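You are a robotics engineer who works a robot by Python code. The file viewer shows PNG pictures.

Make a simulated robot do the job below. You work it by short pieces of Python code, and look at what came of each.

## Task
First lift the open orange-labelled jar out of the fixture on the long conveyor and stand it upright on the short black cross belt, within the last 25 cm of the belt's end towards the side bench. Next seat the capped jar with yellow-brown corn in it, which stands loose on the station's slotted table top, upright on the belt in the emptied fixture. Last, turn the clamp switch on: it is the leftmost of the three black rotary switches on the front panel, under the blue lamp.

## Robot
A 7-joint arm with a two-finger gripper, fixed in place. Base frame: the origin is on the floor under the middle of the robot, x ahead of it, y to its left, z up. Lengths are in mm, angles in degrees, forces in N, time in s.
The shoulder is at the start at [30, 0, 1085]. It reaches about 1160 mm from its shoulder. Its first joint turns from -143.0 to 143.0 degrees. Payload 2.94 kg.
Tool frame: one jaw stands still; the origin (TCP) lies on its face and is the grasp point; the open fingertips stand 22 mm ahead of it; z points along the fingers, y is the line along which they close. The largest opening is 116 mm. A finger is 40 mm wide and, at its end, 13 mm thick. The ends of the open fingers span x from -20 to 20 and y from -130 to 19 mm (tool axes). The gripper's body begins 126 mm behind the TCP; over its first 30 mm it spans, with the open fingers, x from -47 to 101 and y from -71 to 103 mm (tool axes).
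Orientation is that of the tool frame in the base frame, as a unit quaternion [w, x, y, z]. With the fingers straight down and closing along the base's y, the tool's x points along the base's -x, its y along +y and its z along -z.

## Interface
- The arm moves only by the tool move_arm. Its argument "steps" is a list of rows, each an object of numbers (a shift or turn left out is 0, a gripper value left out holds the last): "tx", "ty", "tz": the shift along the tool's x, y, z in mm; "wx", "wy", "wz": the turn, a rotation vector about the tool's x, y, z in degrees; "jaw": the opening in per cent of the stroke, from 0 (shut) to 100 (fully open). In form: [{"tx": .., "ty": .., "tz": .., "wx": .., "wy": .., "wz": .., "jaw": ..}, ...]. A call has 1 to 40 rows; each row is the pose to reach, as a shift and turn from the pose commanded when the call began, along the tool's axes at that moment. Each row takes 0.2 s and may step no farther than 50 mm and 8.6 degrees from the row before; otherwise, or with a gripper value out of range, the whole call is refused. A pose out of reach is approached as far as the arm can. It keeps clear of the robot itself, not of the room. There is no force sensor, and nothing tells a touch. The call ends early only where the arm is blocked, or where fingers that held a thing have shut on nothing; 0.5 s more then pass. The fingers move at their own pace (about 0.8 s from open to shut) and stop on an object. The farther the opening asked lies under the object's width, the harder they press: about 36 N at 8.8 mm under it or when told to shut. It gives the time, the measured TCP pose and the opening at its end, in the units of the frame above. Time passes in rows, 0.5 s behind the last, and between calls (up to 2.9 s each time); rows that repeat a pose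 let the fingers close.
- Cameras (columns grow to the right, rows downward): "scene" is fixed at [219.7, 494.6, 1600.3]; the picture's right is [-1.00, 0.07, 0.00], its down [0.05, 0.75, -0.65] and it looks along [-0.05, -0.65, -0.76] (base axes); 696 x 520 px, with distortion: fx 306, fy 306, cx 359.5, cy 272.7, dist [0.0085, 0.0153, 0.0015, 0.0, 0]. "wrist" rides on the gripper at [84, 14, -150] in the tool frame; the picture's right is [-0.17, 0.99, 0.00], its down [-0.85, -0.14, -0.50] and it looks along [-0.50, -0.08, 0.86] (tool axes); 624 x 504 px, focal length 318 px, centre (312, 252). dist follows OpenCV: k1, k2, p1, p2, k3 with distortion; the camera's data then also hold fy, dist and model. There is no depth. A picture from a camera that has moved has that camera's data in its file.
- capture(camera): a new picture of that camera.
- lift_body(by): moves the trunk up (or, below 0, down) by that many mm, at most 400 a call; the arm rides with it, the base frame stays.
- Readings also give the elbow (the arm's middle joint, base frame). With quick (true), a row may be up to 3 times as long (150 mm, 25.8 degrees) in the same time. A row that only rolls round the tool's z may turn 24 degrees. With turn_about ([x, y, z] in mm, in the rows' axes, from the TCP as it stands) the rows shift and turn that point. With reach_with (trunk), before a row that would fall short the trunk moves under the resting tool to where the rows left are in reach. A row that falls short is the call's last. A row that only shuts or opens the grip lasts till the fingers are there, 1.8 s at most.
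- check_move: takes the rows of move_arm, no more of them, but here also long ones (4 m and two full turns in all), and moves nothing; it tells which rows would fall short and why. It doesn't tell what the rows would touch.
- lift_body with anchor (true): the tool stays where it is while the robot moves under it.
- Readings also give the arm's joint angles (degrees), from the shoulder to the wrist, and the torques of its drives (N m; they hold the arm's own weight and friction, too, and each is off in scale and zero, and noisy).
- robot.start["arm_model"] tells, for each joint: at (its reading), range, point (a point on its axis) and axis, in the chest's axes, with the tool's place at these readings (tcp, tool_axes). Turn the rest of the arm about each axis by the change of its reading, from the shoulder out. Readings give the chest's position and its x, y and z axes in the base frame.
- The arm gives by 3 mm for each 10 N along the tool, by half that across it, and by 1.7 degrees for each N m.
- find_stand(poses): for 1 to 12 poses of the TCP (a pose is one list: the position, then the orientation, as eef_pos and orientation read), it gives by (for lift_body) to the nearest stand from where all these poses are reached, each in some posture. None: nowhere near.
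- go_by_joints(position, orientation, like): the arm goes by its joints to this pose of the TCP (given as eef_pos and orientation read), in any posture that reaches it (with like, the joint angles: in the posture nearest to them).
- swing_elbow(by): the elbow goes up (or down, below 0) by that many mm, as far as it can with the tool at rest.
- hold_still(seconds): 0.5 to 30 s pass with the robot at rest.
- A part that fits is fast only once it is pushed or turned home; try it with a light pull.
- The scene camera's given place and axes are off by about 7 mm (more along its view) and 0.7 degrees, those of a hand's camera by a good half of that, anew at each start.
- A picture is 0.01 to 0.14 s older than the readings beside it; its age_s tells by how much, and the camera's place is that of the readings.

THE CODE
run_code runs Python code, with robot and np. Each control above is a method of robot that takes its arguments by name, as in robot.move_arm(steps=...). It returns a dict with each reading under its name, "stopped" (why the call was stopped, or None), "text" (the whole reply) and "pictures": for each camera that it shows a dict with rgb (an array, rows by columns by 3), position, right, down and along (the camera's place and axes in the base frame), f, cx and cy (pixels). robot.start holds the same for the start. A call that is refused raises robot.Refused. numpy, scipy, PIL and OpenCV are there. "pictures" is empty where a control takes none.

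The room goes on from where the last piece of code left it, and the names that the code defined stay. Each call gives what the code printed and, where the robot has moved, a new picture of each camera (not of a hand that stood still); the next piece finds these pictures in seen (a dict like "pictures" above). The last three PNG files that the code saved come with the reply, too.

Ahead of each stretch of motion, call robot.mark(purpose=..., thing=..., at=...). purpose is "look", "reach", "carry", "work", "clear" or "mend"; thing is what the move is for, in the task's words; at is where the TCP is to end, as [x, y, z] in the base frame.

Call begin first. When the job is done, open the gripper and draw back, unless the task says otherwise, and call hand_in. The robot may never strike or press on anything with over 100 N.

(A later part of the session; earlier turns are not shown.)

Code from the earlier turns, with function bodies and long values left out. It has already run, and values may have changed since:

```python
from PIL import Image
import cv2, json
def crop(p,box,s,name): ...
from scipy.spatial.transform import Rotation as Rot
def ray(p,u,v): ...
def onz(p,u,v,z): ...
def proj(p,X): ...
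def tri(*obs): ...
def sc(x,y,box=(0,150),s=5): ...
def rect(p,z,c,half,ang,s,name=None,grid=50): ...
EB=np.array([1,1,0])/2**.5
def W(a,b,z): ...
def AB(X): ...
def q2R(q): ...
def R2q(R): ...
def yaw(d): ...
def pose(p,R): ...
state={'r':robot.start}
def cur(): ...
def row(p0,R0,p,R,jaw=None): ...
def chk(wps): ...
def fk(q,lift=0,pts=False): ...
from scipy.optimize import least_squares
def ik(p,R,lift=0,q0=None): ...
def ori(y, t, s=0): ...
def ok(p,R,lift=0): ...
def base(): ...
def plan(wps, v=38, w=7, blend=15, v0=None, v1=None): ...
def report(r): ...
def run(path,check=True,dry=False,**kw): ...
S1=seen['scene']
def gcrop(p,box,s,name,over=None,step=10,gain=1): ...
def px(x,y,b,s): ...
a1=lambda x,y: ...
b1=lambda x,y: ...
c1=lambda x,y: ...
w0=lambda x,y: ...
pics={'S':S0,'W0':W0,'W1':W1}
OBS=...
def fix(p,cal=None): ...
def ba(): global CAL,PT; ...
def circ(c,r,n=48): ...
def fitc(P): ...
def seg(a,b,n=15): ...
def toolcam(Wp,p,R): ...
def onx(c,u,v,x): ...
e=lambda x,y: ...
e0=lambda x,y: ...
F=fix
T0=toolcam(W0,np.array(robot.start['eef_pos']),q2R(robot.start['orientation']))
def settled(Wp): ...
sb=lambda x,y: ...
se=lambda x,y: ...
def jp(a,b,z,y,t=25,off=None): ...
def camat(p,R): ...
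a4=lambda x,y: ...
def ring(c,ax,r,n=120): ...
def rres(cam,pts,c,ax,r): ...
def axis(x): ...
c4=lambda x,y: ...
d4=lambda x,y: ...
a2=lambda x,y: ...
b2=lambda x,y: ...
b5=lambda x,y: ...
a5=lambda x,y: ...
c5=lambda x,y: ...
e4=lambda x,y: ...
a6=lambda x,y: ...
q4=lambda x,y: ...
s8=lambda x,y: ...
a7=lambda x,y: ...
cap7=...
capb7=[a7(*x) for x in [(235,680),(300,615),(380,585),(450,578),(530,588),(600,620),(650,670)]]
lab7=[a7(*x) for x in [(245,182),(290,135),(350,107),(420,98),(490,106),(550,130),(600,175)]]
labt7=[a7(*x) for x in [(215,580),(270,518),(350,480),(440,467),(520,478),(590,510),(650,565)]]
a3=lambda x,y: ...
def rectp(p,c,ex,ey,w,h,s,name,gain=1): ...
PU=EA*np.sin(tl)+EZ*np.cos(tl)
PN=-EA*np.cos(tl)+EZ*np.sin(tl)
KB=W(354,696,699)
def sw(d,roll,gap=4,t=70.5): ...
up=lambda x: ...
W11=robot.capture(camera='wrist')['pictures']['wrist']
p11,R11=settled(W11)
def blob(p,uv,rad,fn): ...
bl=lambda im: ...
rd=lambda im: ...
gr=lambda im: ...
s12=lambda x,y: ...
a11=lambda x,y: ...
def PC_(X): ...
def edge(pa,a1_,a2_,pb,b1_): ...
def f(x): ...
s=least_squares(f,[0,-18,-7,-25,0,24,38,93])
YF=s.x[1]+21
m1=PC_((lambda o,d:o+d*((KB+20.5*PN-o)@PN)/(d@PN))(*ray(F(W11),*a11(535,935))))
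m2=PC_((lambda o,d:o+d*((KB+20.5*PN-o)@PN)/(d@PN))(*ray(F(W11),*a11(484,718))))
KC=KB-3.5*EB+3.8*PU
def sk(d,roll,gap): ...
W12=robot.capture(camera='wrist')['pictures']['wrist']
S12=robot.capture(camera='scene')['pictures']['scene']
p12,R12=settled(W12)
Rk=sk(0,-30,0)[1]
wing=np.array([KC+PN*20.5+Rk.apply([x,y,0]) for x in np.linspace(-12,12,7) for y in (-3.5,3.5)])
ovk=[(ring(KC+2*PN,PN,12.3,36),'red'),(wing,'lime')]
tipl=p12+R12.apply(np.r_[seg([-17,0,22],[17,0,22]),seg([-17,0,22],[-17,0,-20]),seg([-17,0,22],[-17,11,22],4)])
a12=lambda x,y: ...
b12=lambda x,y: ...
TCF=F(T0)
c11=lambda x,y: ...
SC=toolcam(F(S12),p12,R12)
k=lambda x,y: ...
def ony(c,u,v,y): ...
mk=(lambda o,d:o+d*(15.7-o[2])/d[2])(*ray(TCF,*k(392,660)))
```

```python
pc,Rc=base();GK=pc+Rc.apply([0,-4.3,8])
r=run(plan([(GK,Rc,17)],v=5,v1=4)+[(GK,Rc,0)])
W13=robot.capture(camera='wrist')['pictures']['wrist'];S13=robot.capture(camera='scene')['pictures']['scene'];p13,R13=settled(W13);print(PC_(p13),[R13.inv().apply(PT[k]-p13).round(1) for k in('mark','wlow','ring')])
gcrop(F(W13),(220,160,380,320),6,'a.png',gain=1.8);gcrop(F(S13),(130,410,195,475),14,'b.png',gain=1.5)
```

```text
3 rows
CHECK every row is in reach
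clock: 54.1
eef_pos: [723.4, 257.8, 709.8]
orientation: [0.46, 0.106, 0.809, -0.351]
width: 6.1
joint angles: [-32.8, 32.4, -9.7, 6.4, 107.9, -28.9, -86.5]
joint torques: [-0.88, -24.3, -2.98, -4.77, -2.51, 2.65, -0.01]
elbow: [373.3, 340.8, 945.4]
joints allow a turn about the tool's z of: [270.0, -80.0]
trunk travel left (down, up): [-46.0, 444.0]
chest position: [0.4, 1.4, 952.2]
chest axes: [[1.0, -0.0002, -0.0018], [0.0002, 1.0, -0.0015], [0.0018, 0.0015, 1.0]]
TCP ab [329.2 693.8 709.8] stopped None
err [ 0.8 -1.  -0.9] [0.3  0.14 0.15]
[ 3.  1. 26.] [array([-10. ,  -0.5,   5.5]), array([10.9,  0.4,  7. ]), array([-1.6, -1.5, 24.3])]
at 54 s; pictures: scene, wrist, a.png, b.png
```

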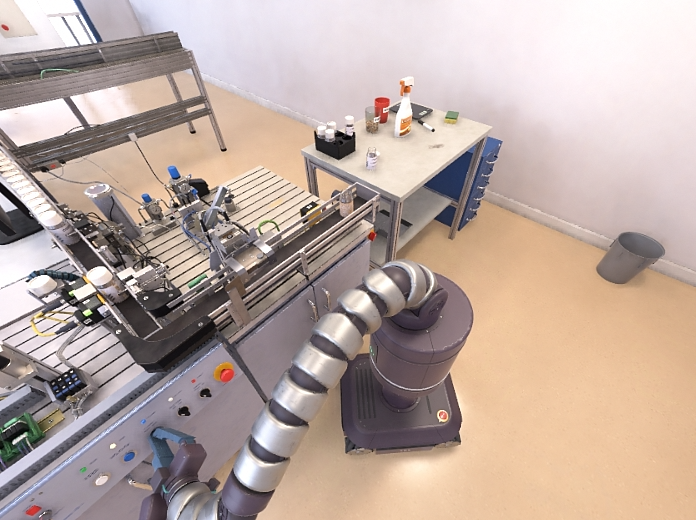

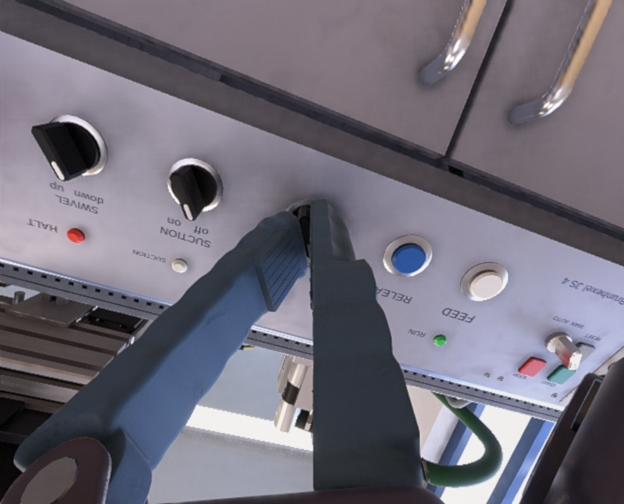

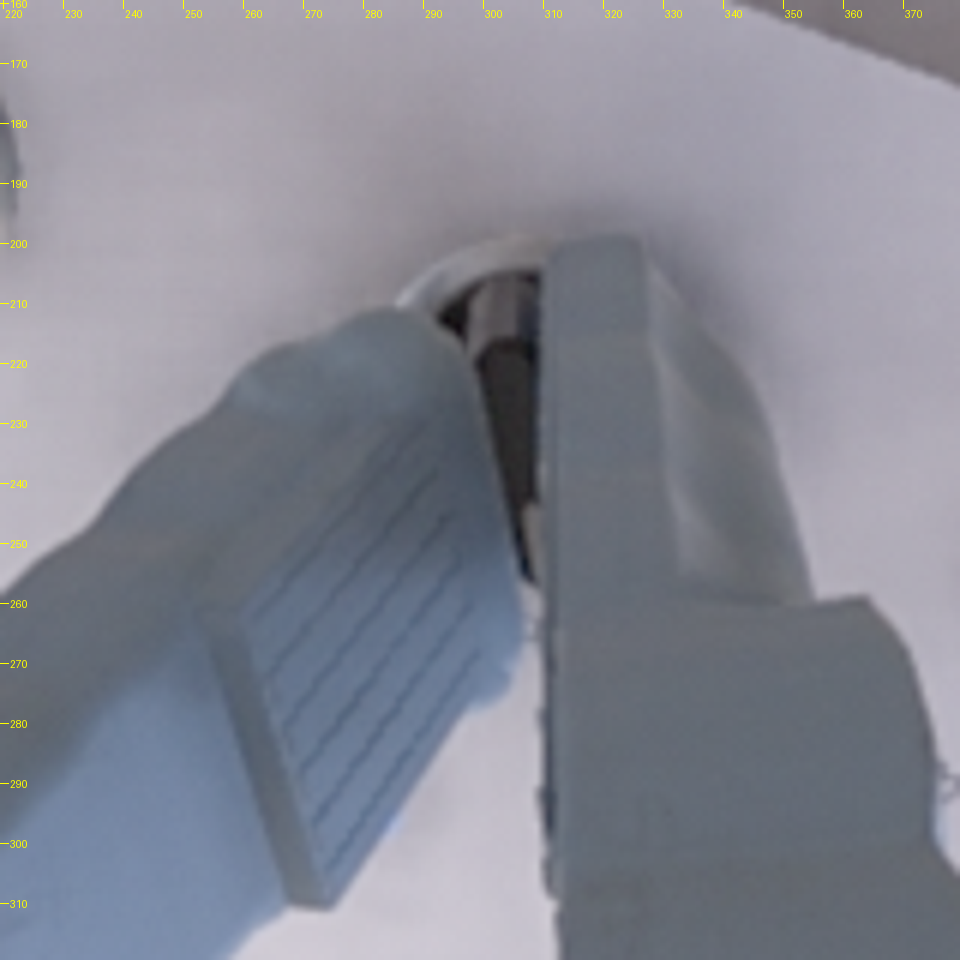

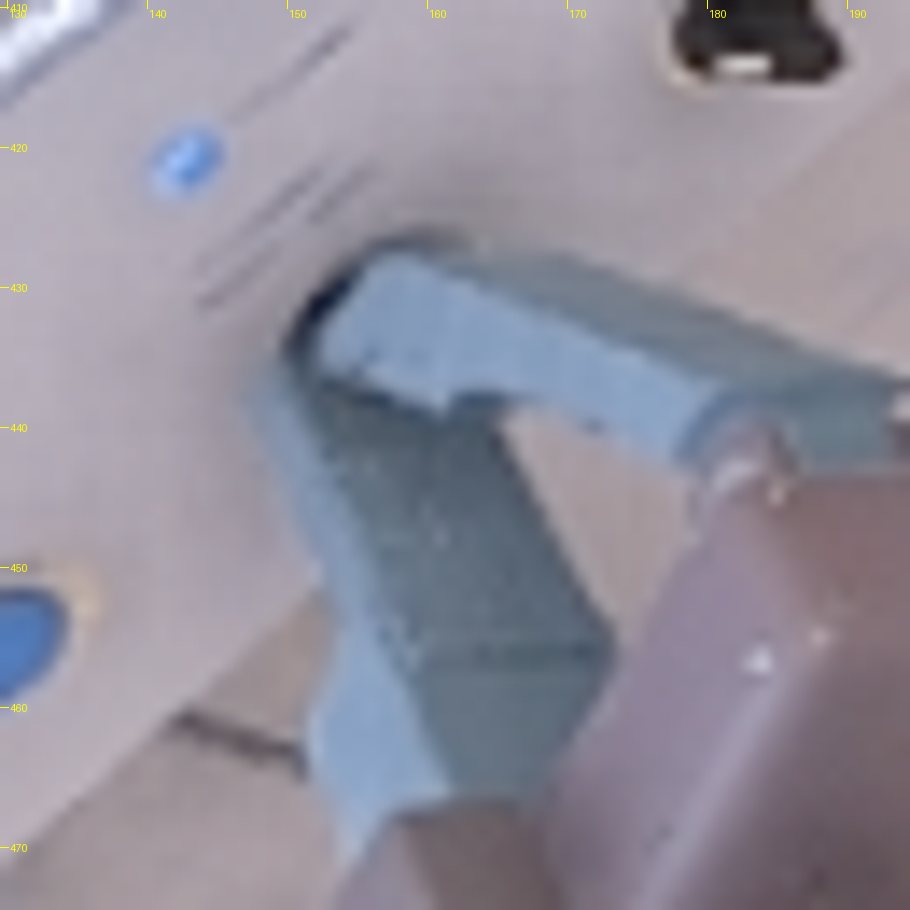

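```python
pc,Rc=base();piv=np.array([-.5,-3.2,0]);C=pc+Rc.apply(piv)
def turn(a): R=Rc*Rot.from_euler('z',a,degrees=True);return (C-R.apply(piv),R,0)
robot.mark(purpose='work',thing='clamp switch',at=turn(60)[0].tolist())
r=run([turn(a) for a in (4,11,19,27,35,43,51,57,60)])
W14=robot.capture(camera='wrist')['pictures']['wrist'];S14=robot.capture(camera='scene')['pictures']['scene']
gcrop(F(W14),(220,160,380,320),6,'a.png',gain=1.8);gcrop(F(S14),(100,390,200,475),10,'b.png');gcrop(F(S14),(55,240,165,325),10,'c.png')
```

```text
9 rows
CHECK every row is in reach
clock: 56.3
eef_pos: [723.3, 254.8, 712.5]
orientation: [0.576, 0.495, 0.646, -0.074]
width: 6.1
joint angles: [-26.2, 33.0, -14.1, 5.7, 107.1, -29.9, -27.5]
joint torques: [-3.29, -34.24, -7.12, -18.45, -5.05, 11.29, -0.16]
elbow: [379.5, 330.9, 942.2]
joints allow a turn about the tool's z of: [210.0, -140.0]
trunk travel left (down, up): [-46.0, 444.0]
chest position: [1.5, 1.2, 954.3]
chest axes: [[1.0, 0.0, -0.0012], [0.0, 1.0, -0.0009], [0.0012, 0.0009, 1.0]]
TCP ab [331.3 691.6 712.5] stopped None
err [ 1.8 -3.7 -1.2] [ 0.08 -0.11  0.17]
at 56 s; pictures: scene, wrist, a.png, b.png, c.png
```

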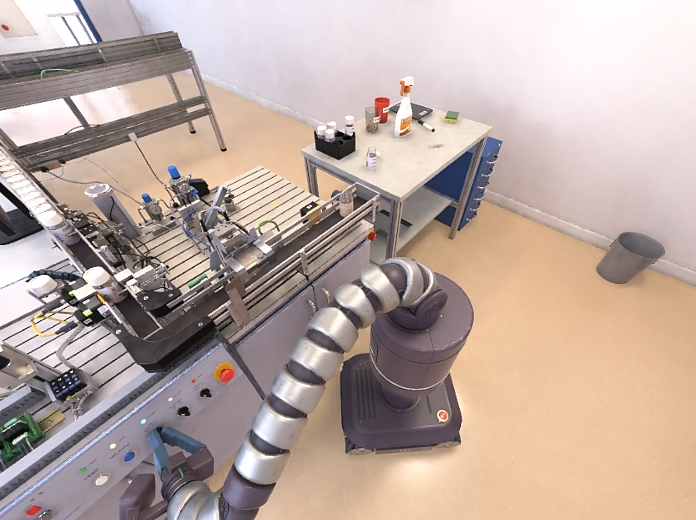

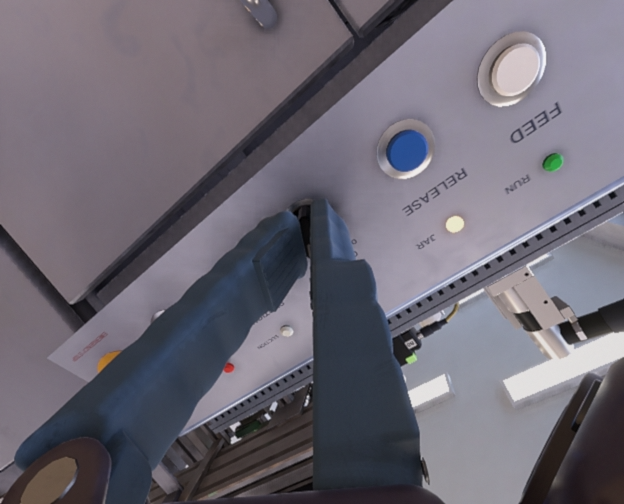

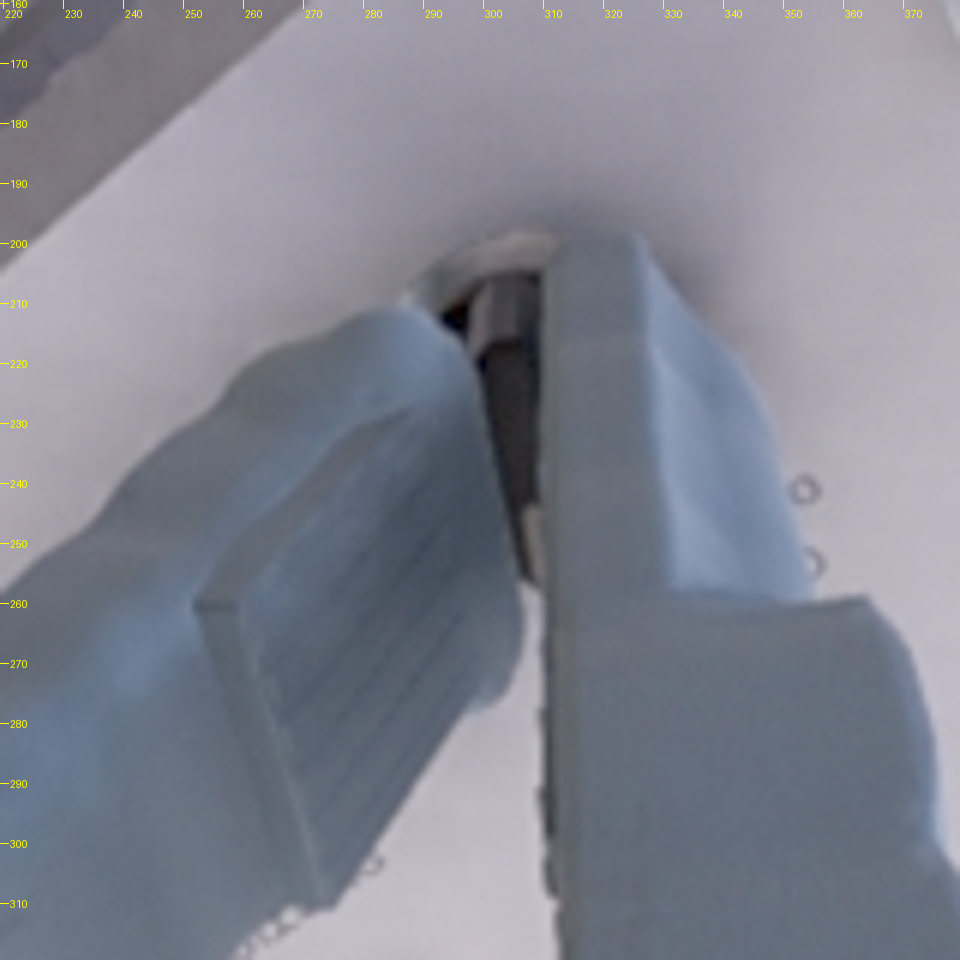

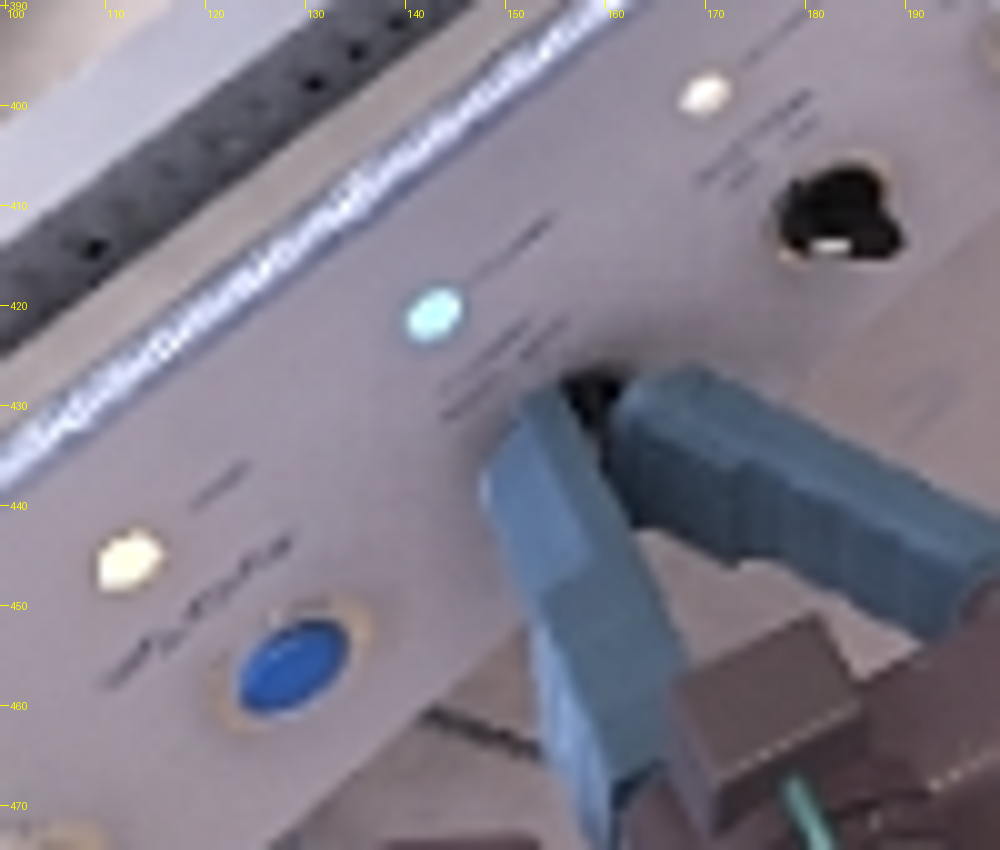

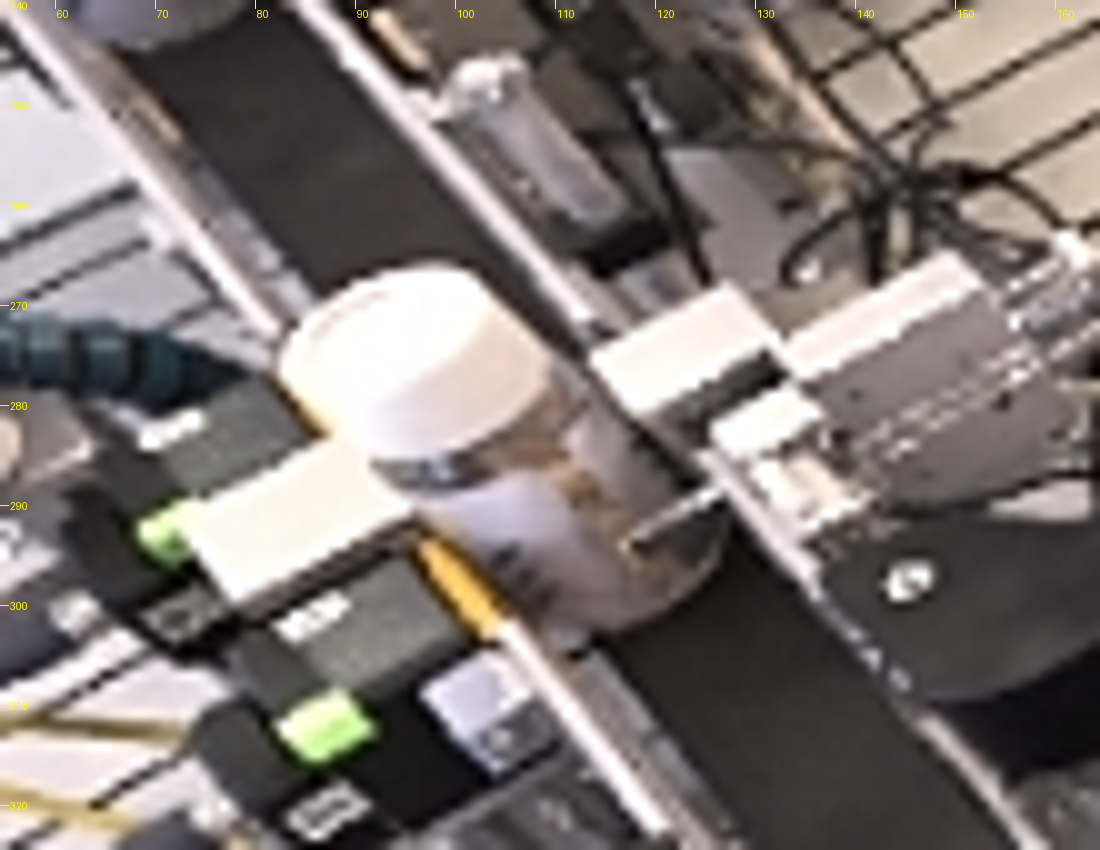

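```python
pc,Rc=base();END=pc+Rc.apply([0,2,-110])
robot.mark(purpose='clear',thing='clamp switch',at=END.tolist())
state['jaw']=22
r=run([(pc,Rc,22)]+plan([(pc+Rc.apply([0,2,-30]),Rc,25),(END,Rc,70)],v0=8))
W15=robot.capture(camera='wrist')['pictures']['wrist'];S15=robot.capture(camera='scene')['pictures']['scene']
rectp(F(W15),KB+PU*25,-EB,PU,330,160,4,'a.png',1.4);gcrop(F(S15),(30,160,390,500),3,'b.png',step=50)
d=np.abs(cv2.GaussianBlur(S15['rgb'].astype(float)/S15['rgb'][:,560:].mean()-S1['rgb'].astype(float)/S1['rgb'][:,560:].mean(),(0,0),.8)).max(2)
Image.fromarray(np.clip(d*500,0,255).astype(np.uint8)).resize((1392,1040)).save('c.png')
```

```text
8 rows
CHECK every row is in reach
clock: 58.6
eef_pos: [655.2, 333.1, 749.3]
orientation: [0.576, 0.497, 0.645, -0.073]
width: 81.0
joint angles: [-35.5, 31.9, -14.2, 5.2, 113.0, -32.9, -28.5]
joint torques: [0.01, -24.42, -0.42, -1.83, -2.76, -0.81, -0.11]
elbow: [321.2, 386.6, 969.6]
joints allow a turn about the tool's z of: [210.0, -140.0]
trunk travel left (down, up): [-46.0, 444.0]
chest position: [1.6, 2.1, 954.9]
chest axes: [[1.0, 0.0, -0.0017], [-0.0001, 1.0, -0.0021], [0.0017, 0.0021, 1.0]]
TCP ab [227.8 698.8 749.3] stopped None
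err [ 1.9  1.8 -1.2] [ 0.28 -0.25  0.03]
at 59 s; pictures: scene, wrist, a.png, b.png, c.png
```

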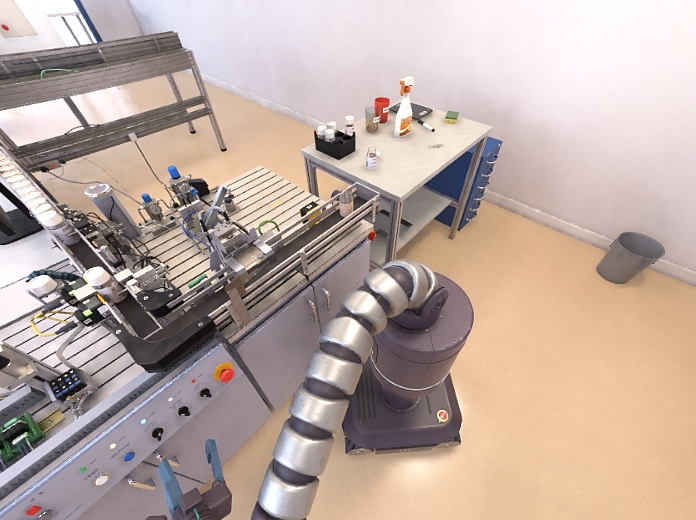

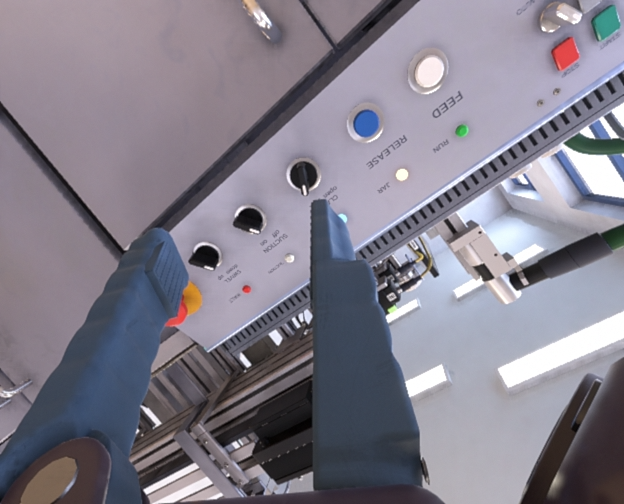

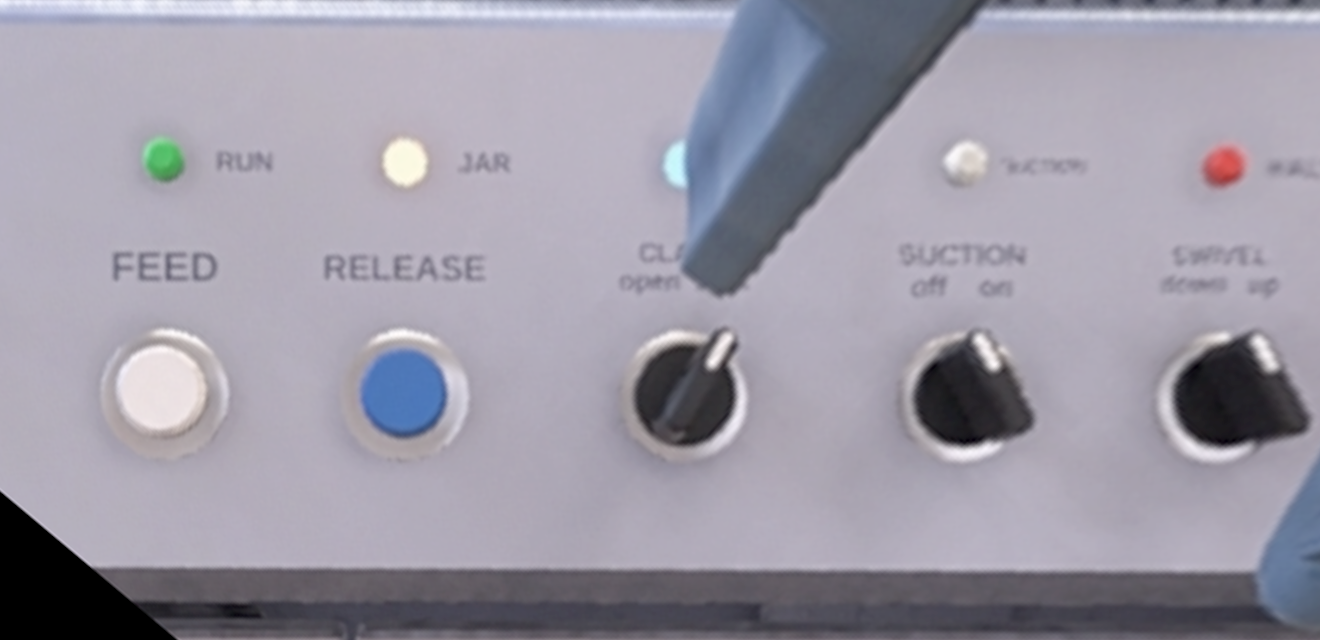

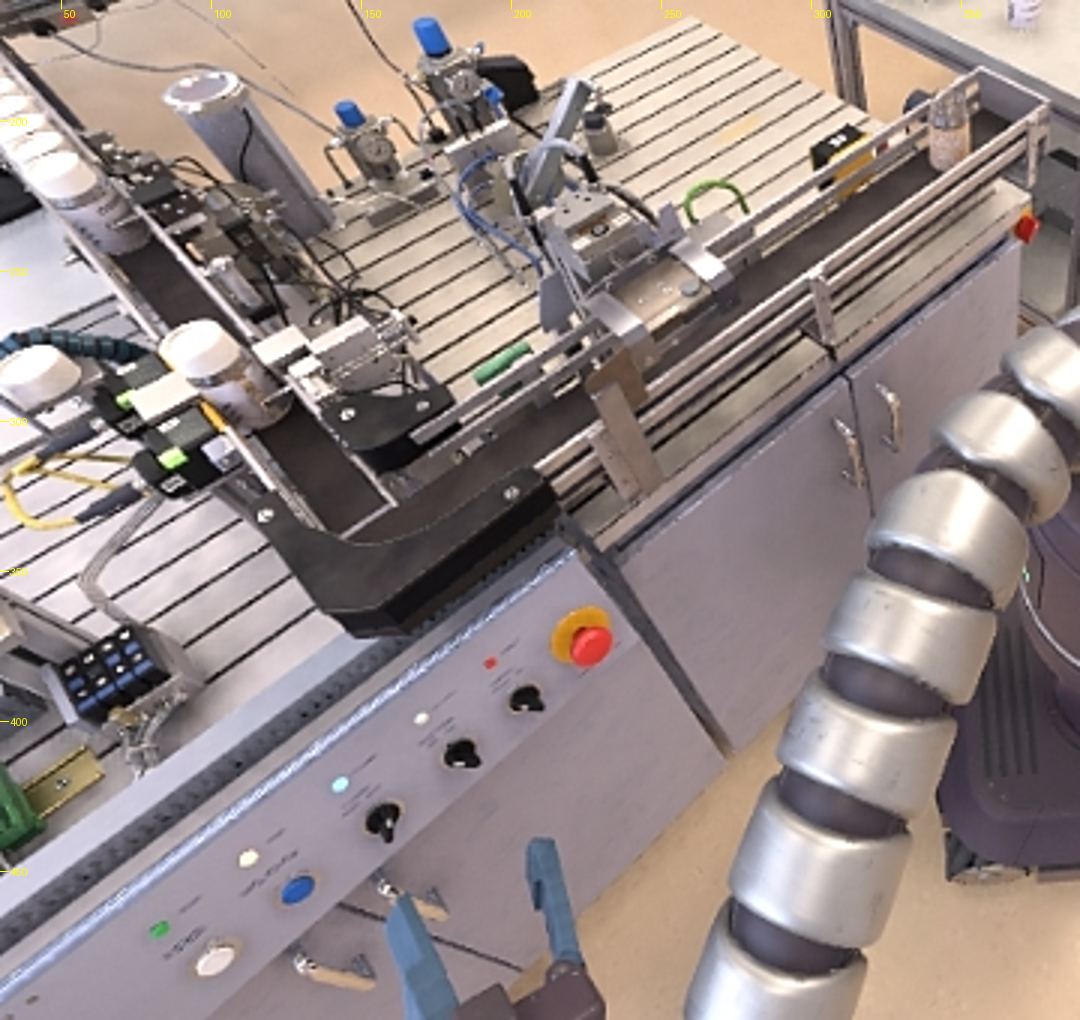

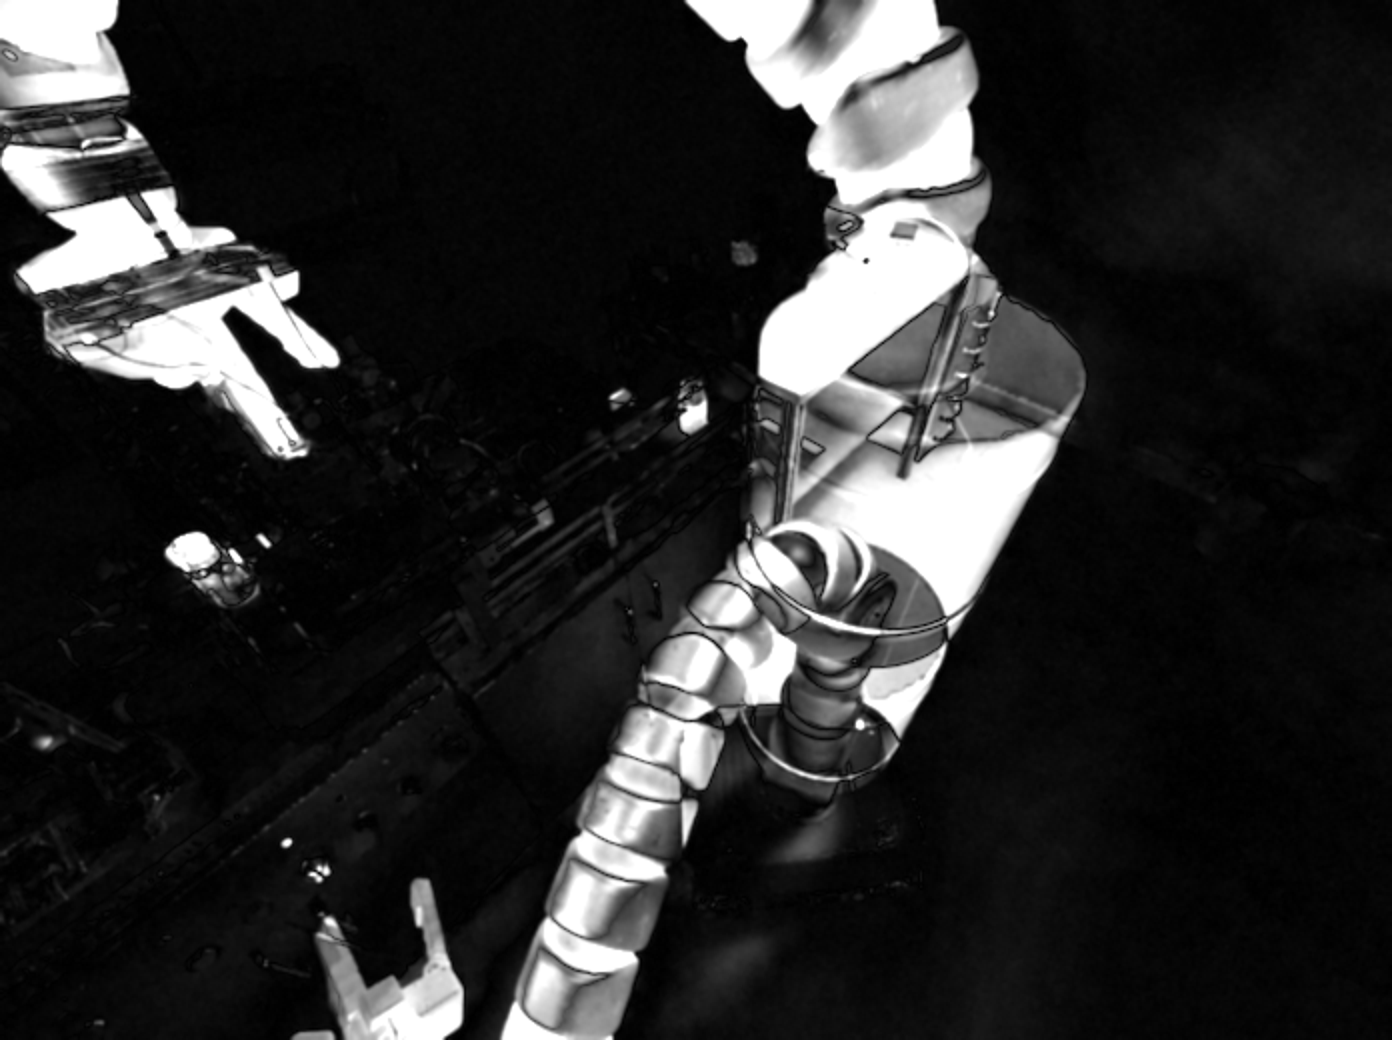

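Request:
hand_in()

```text
Handed in.
```

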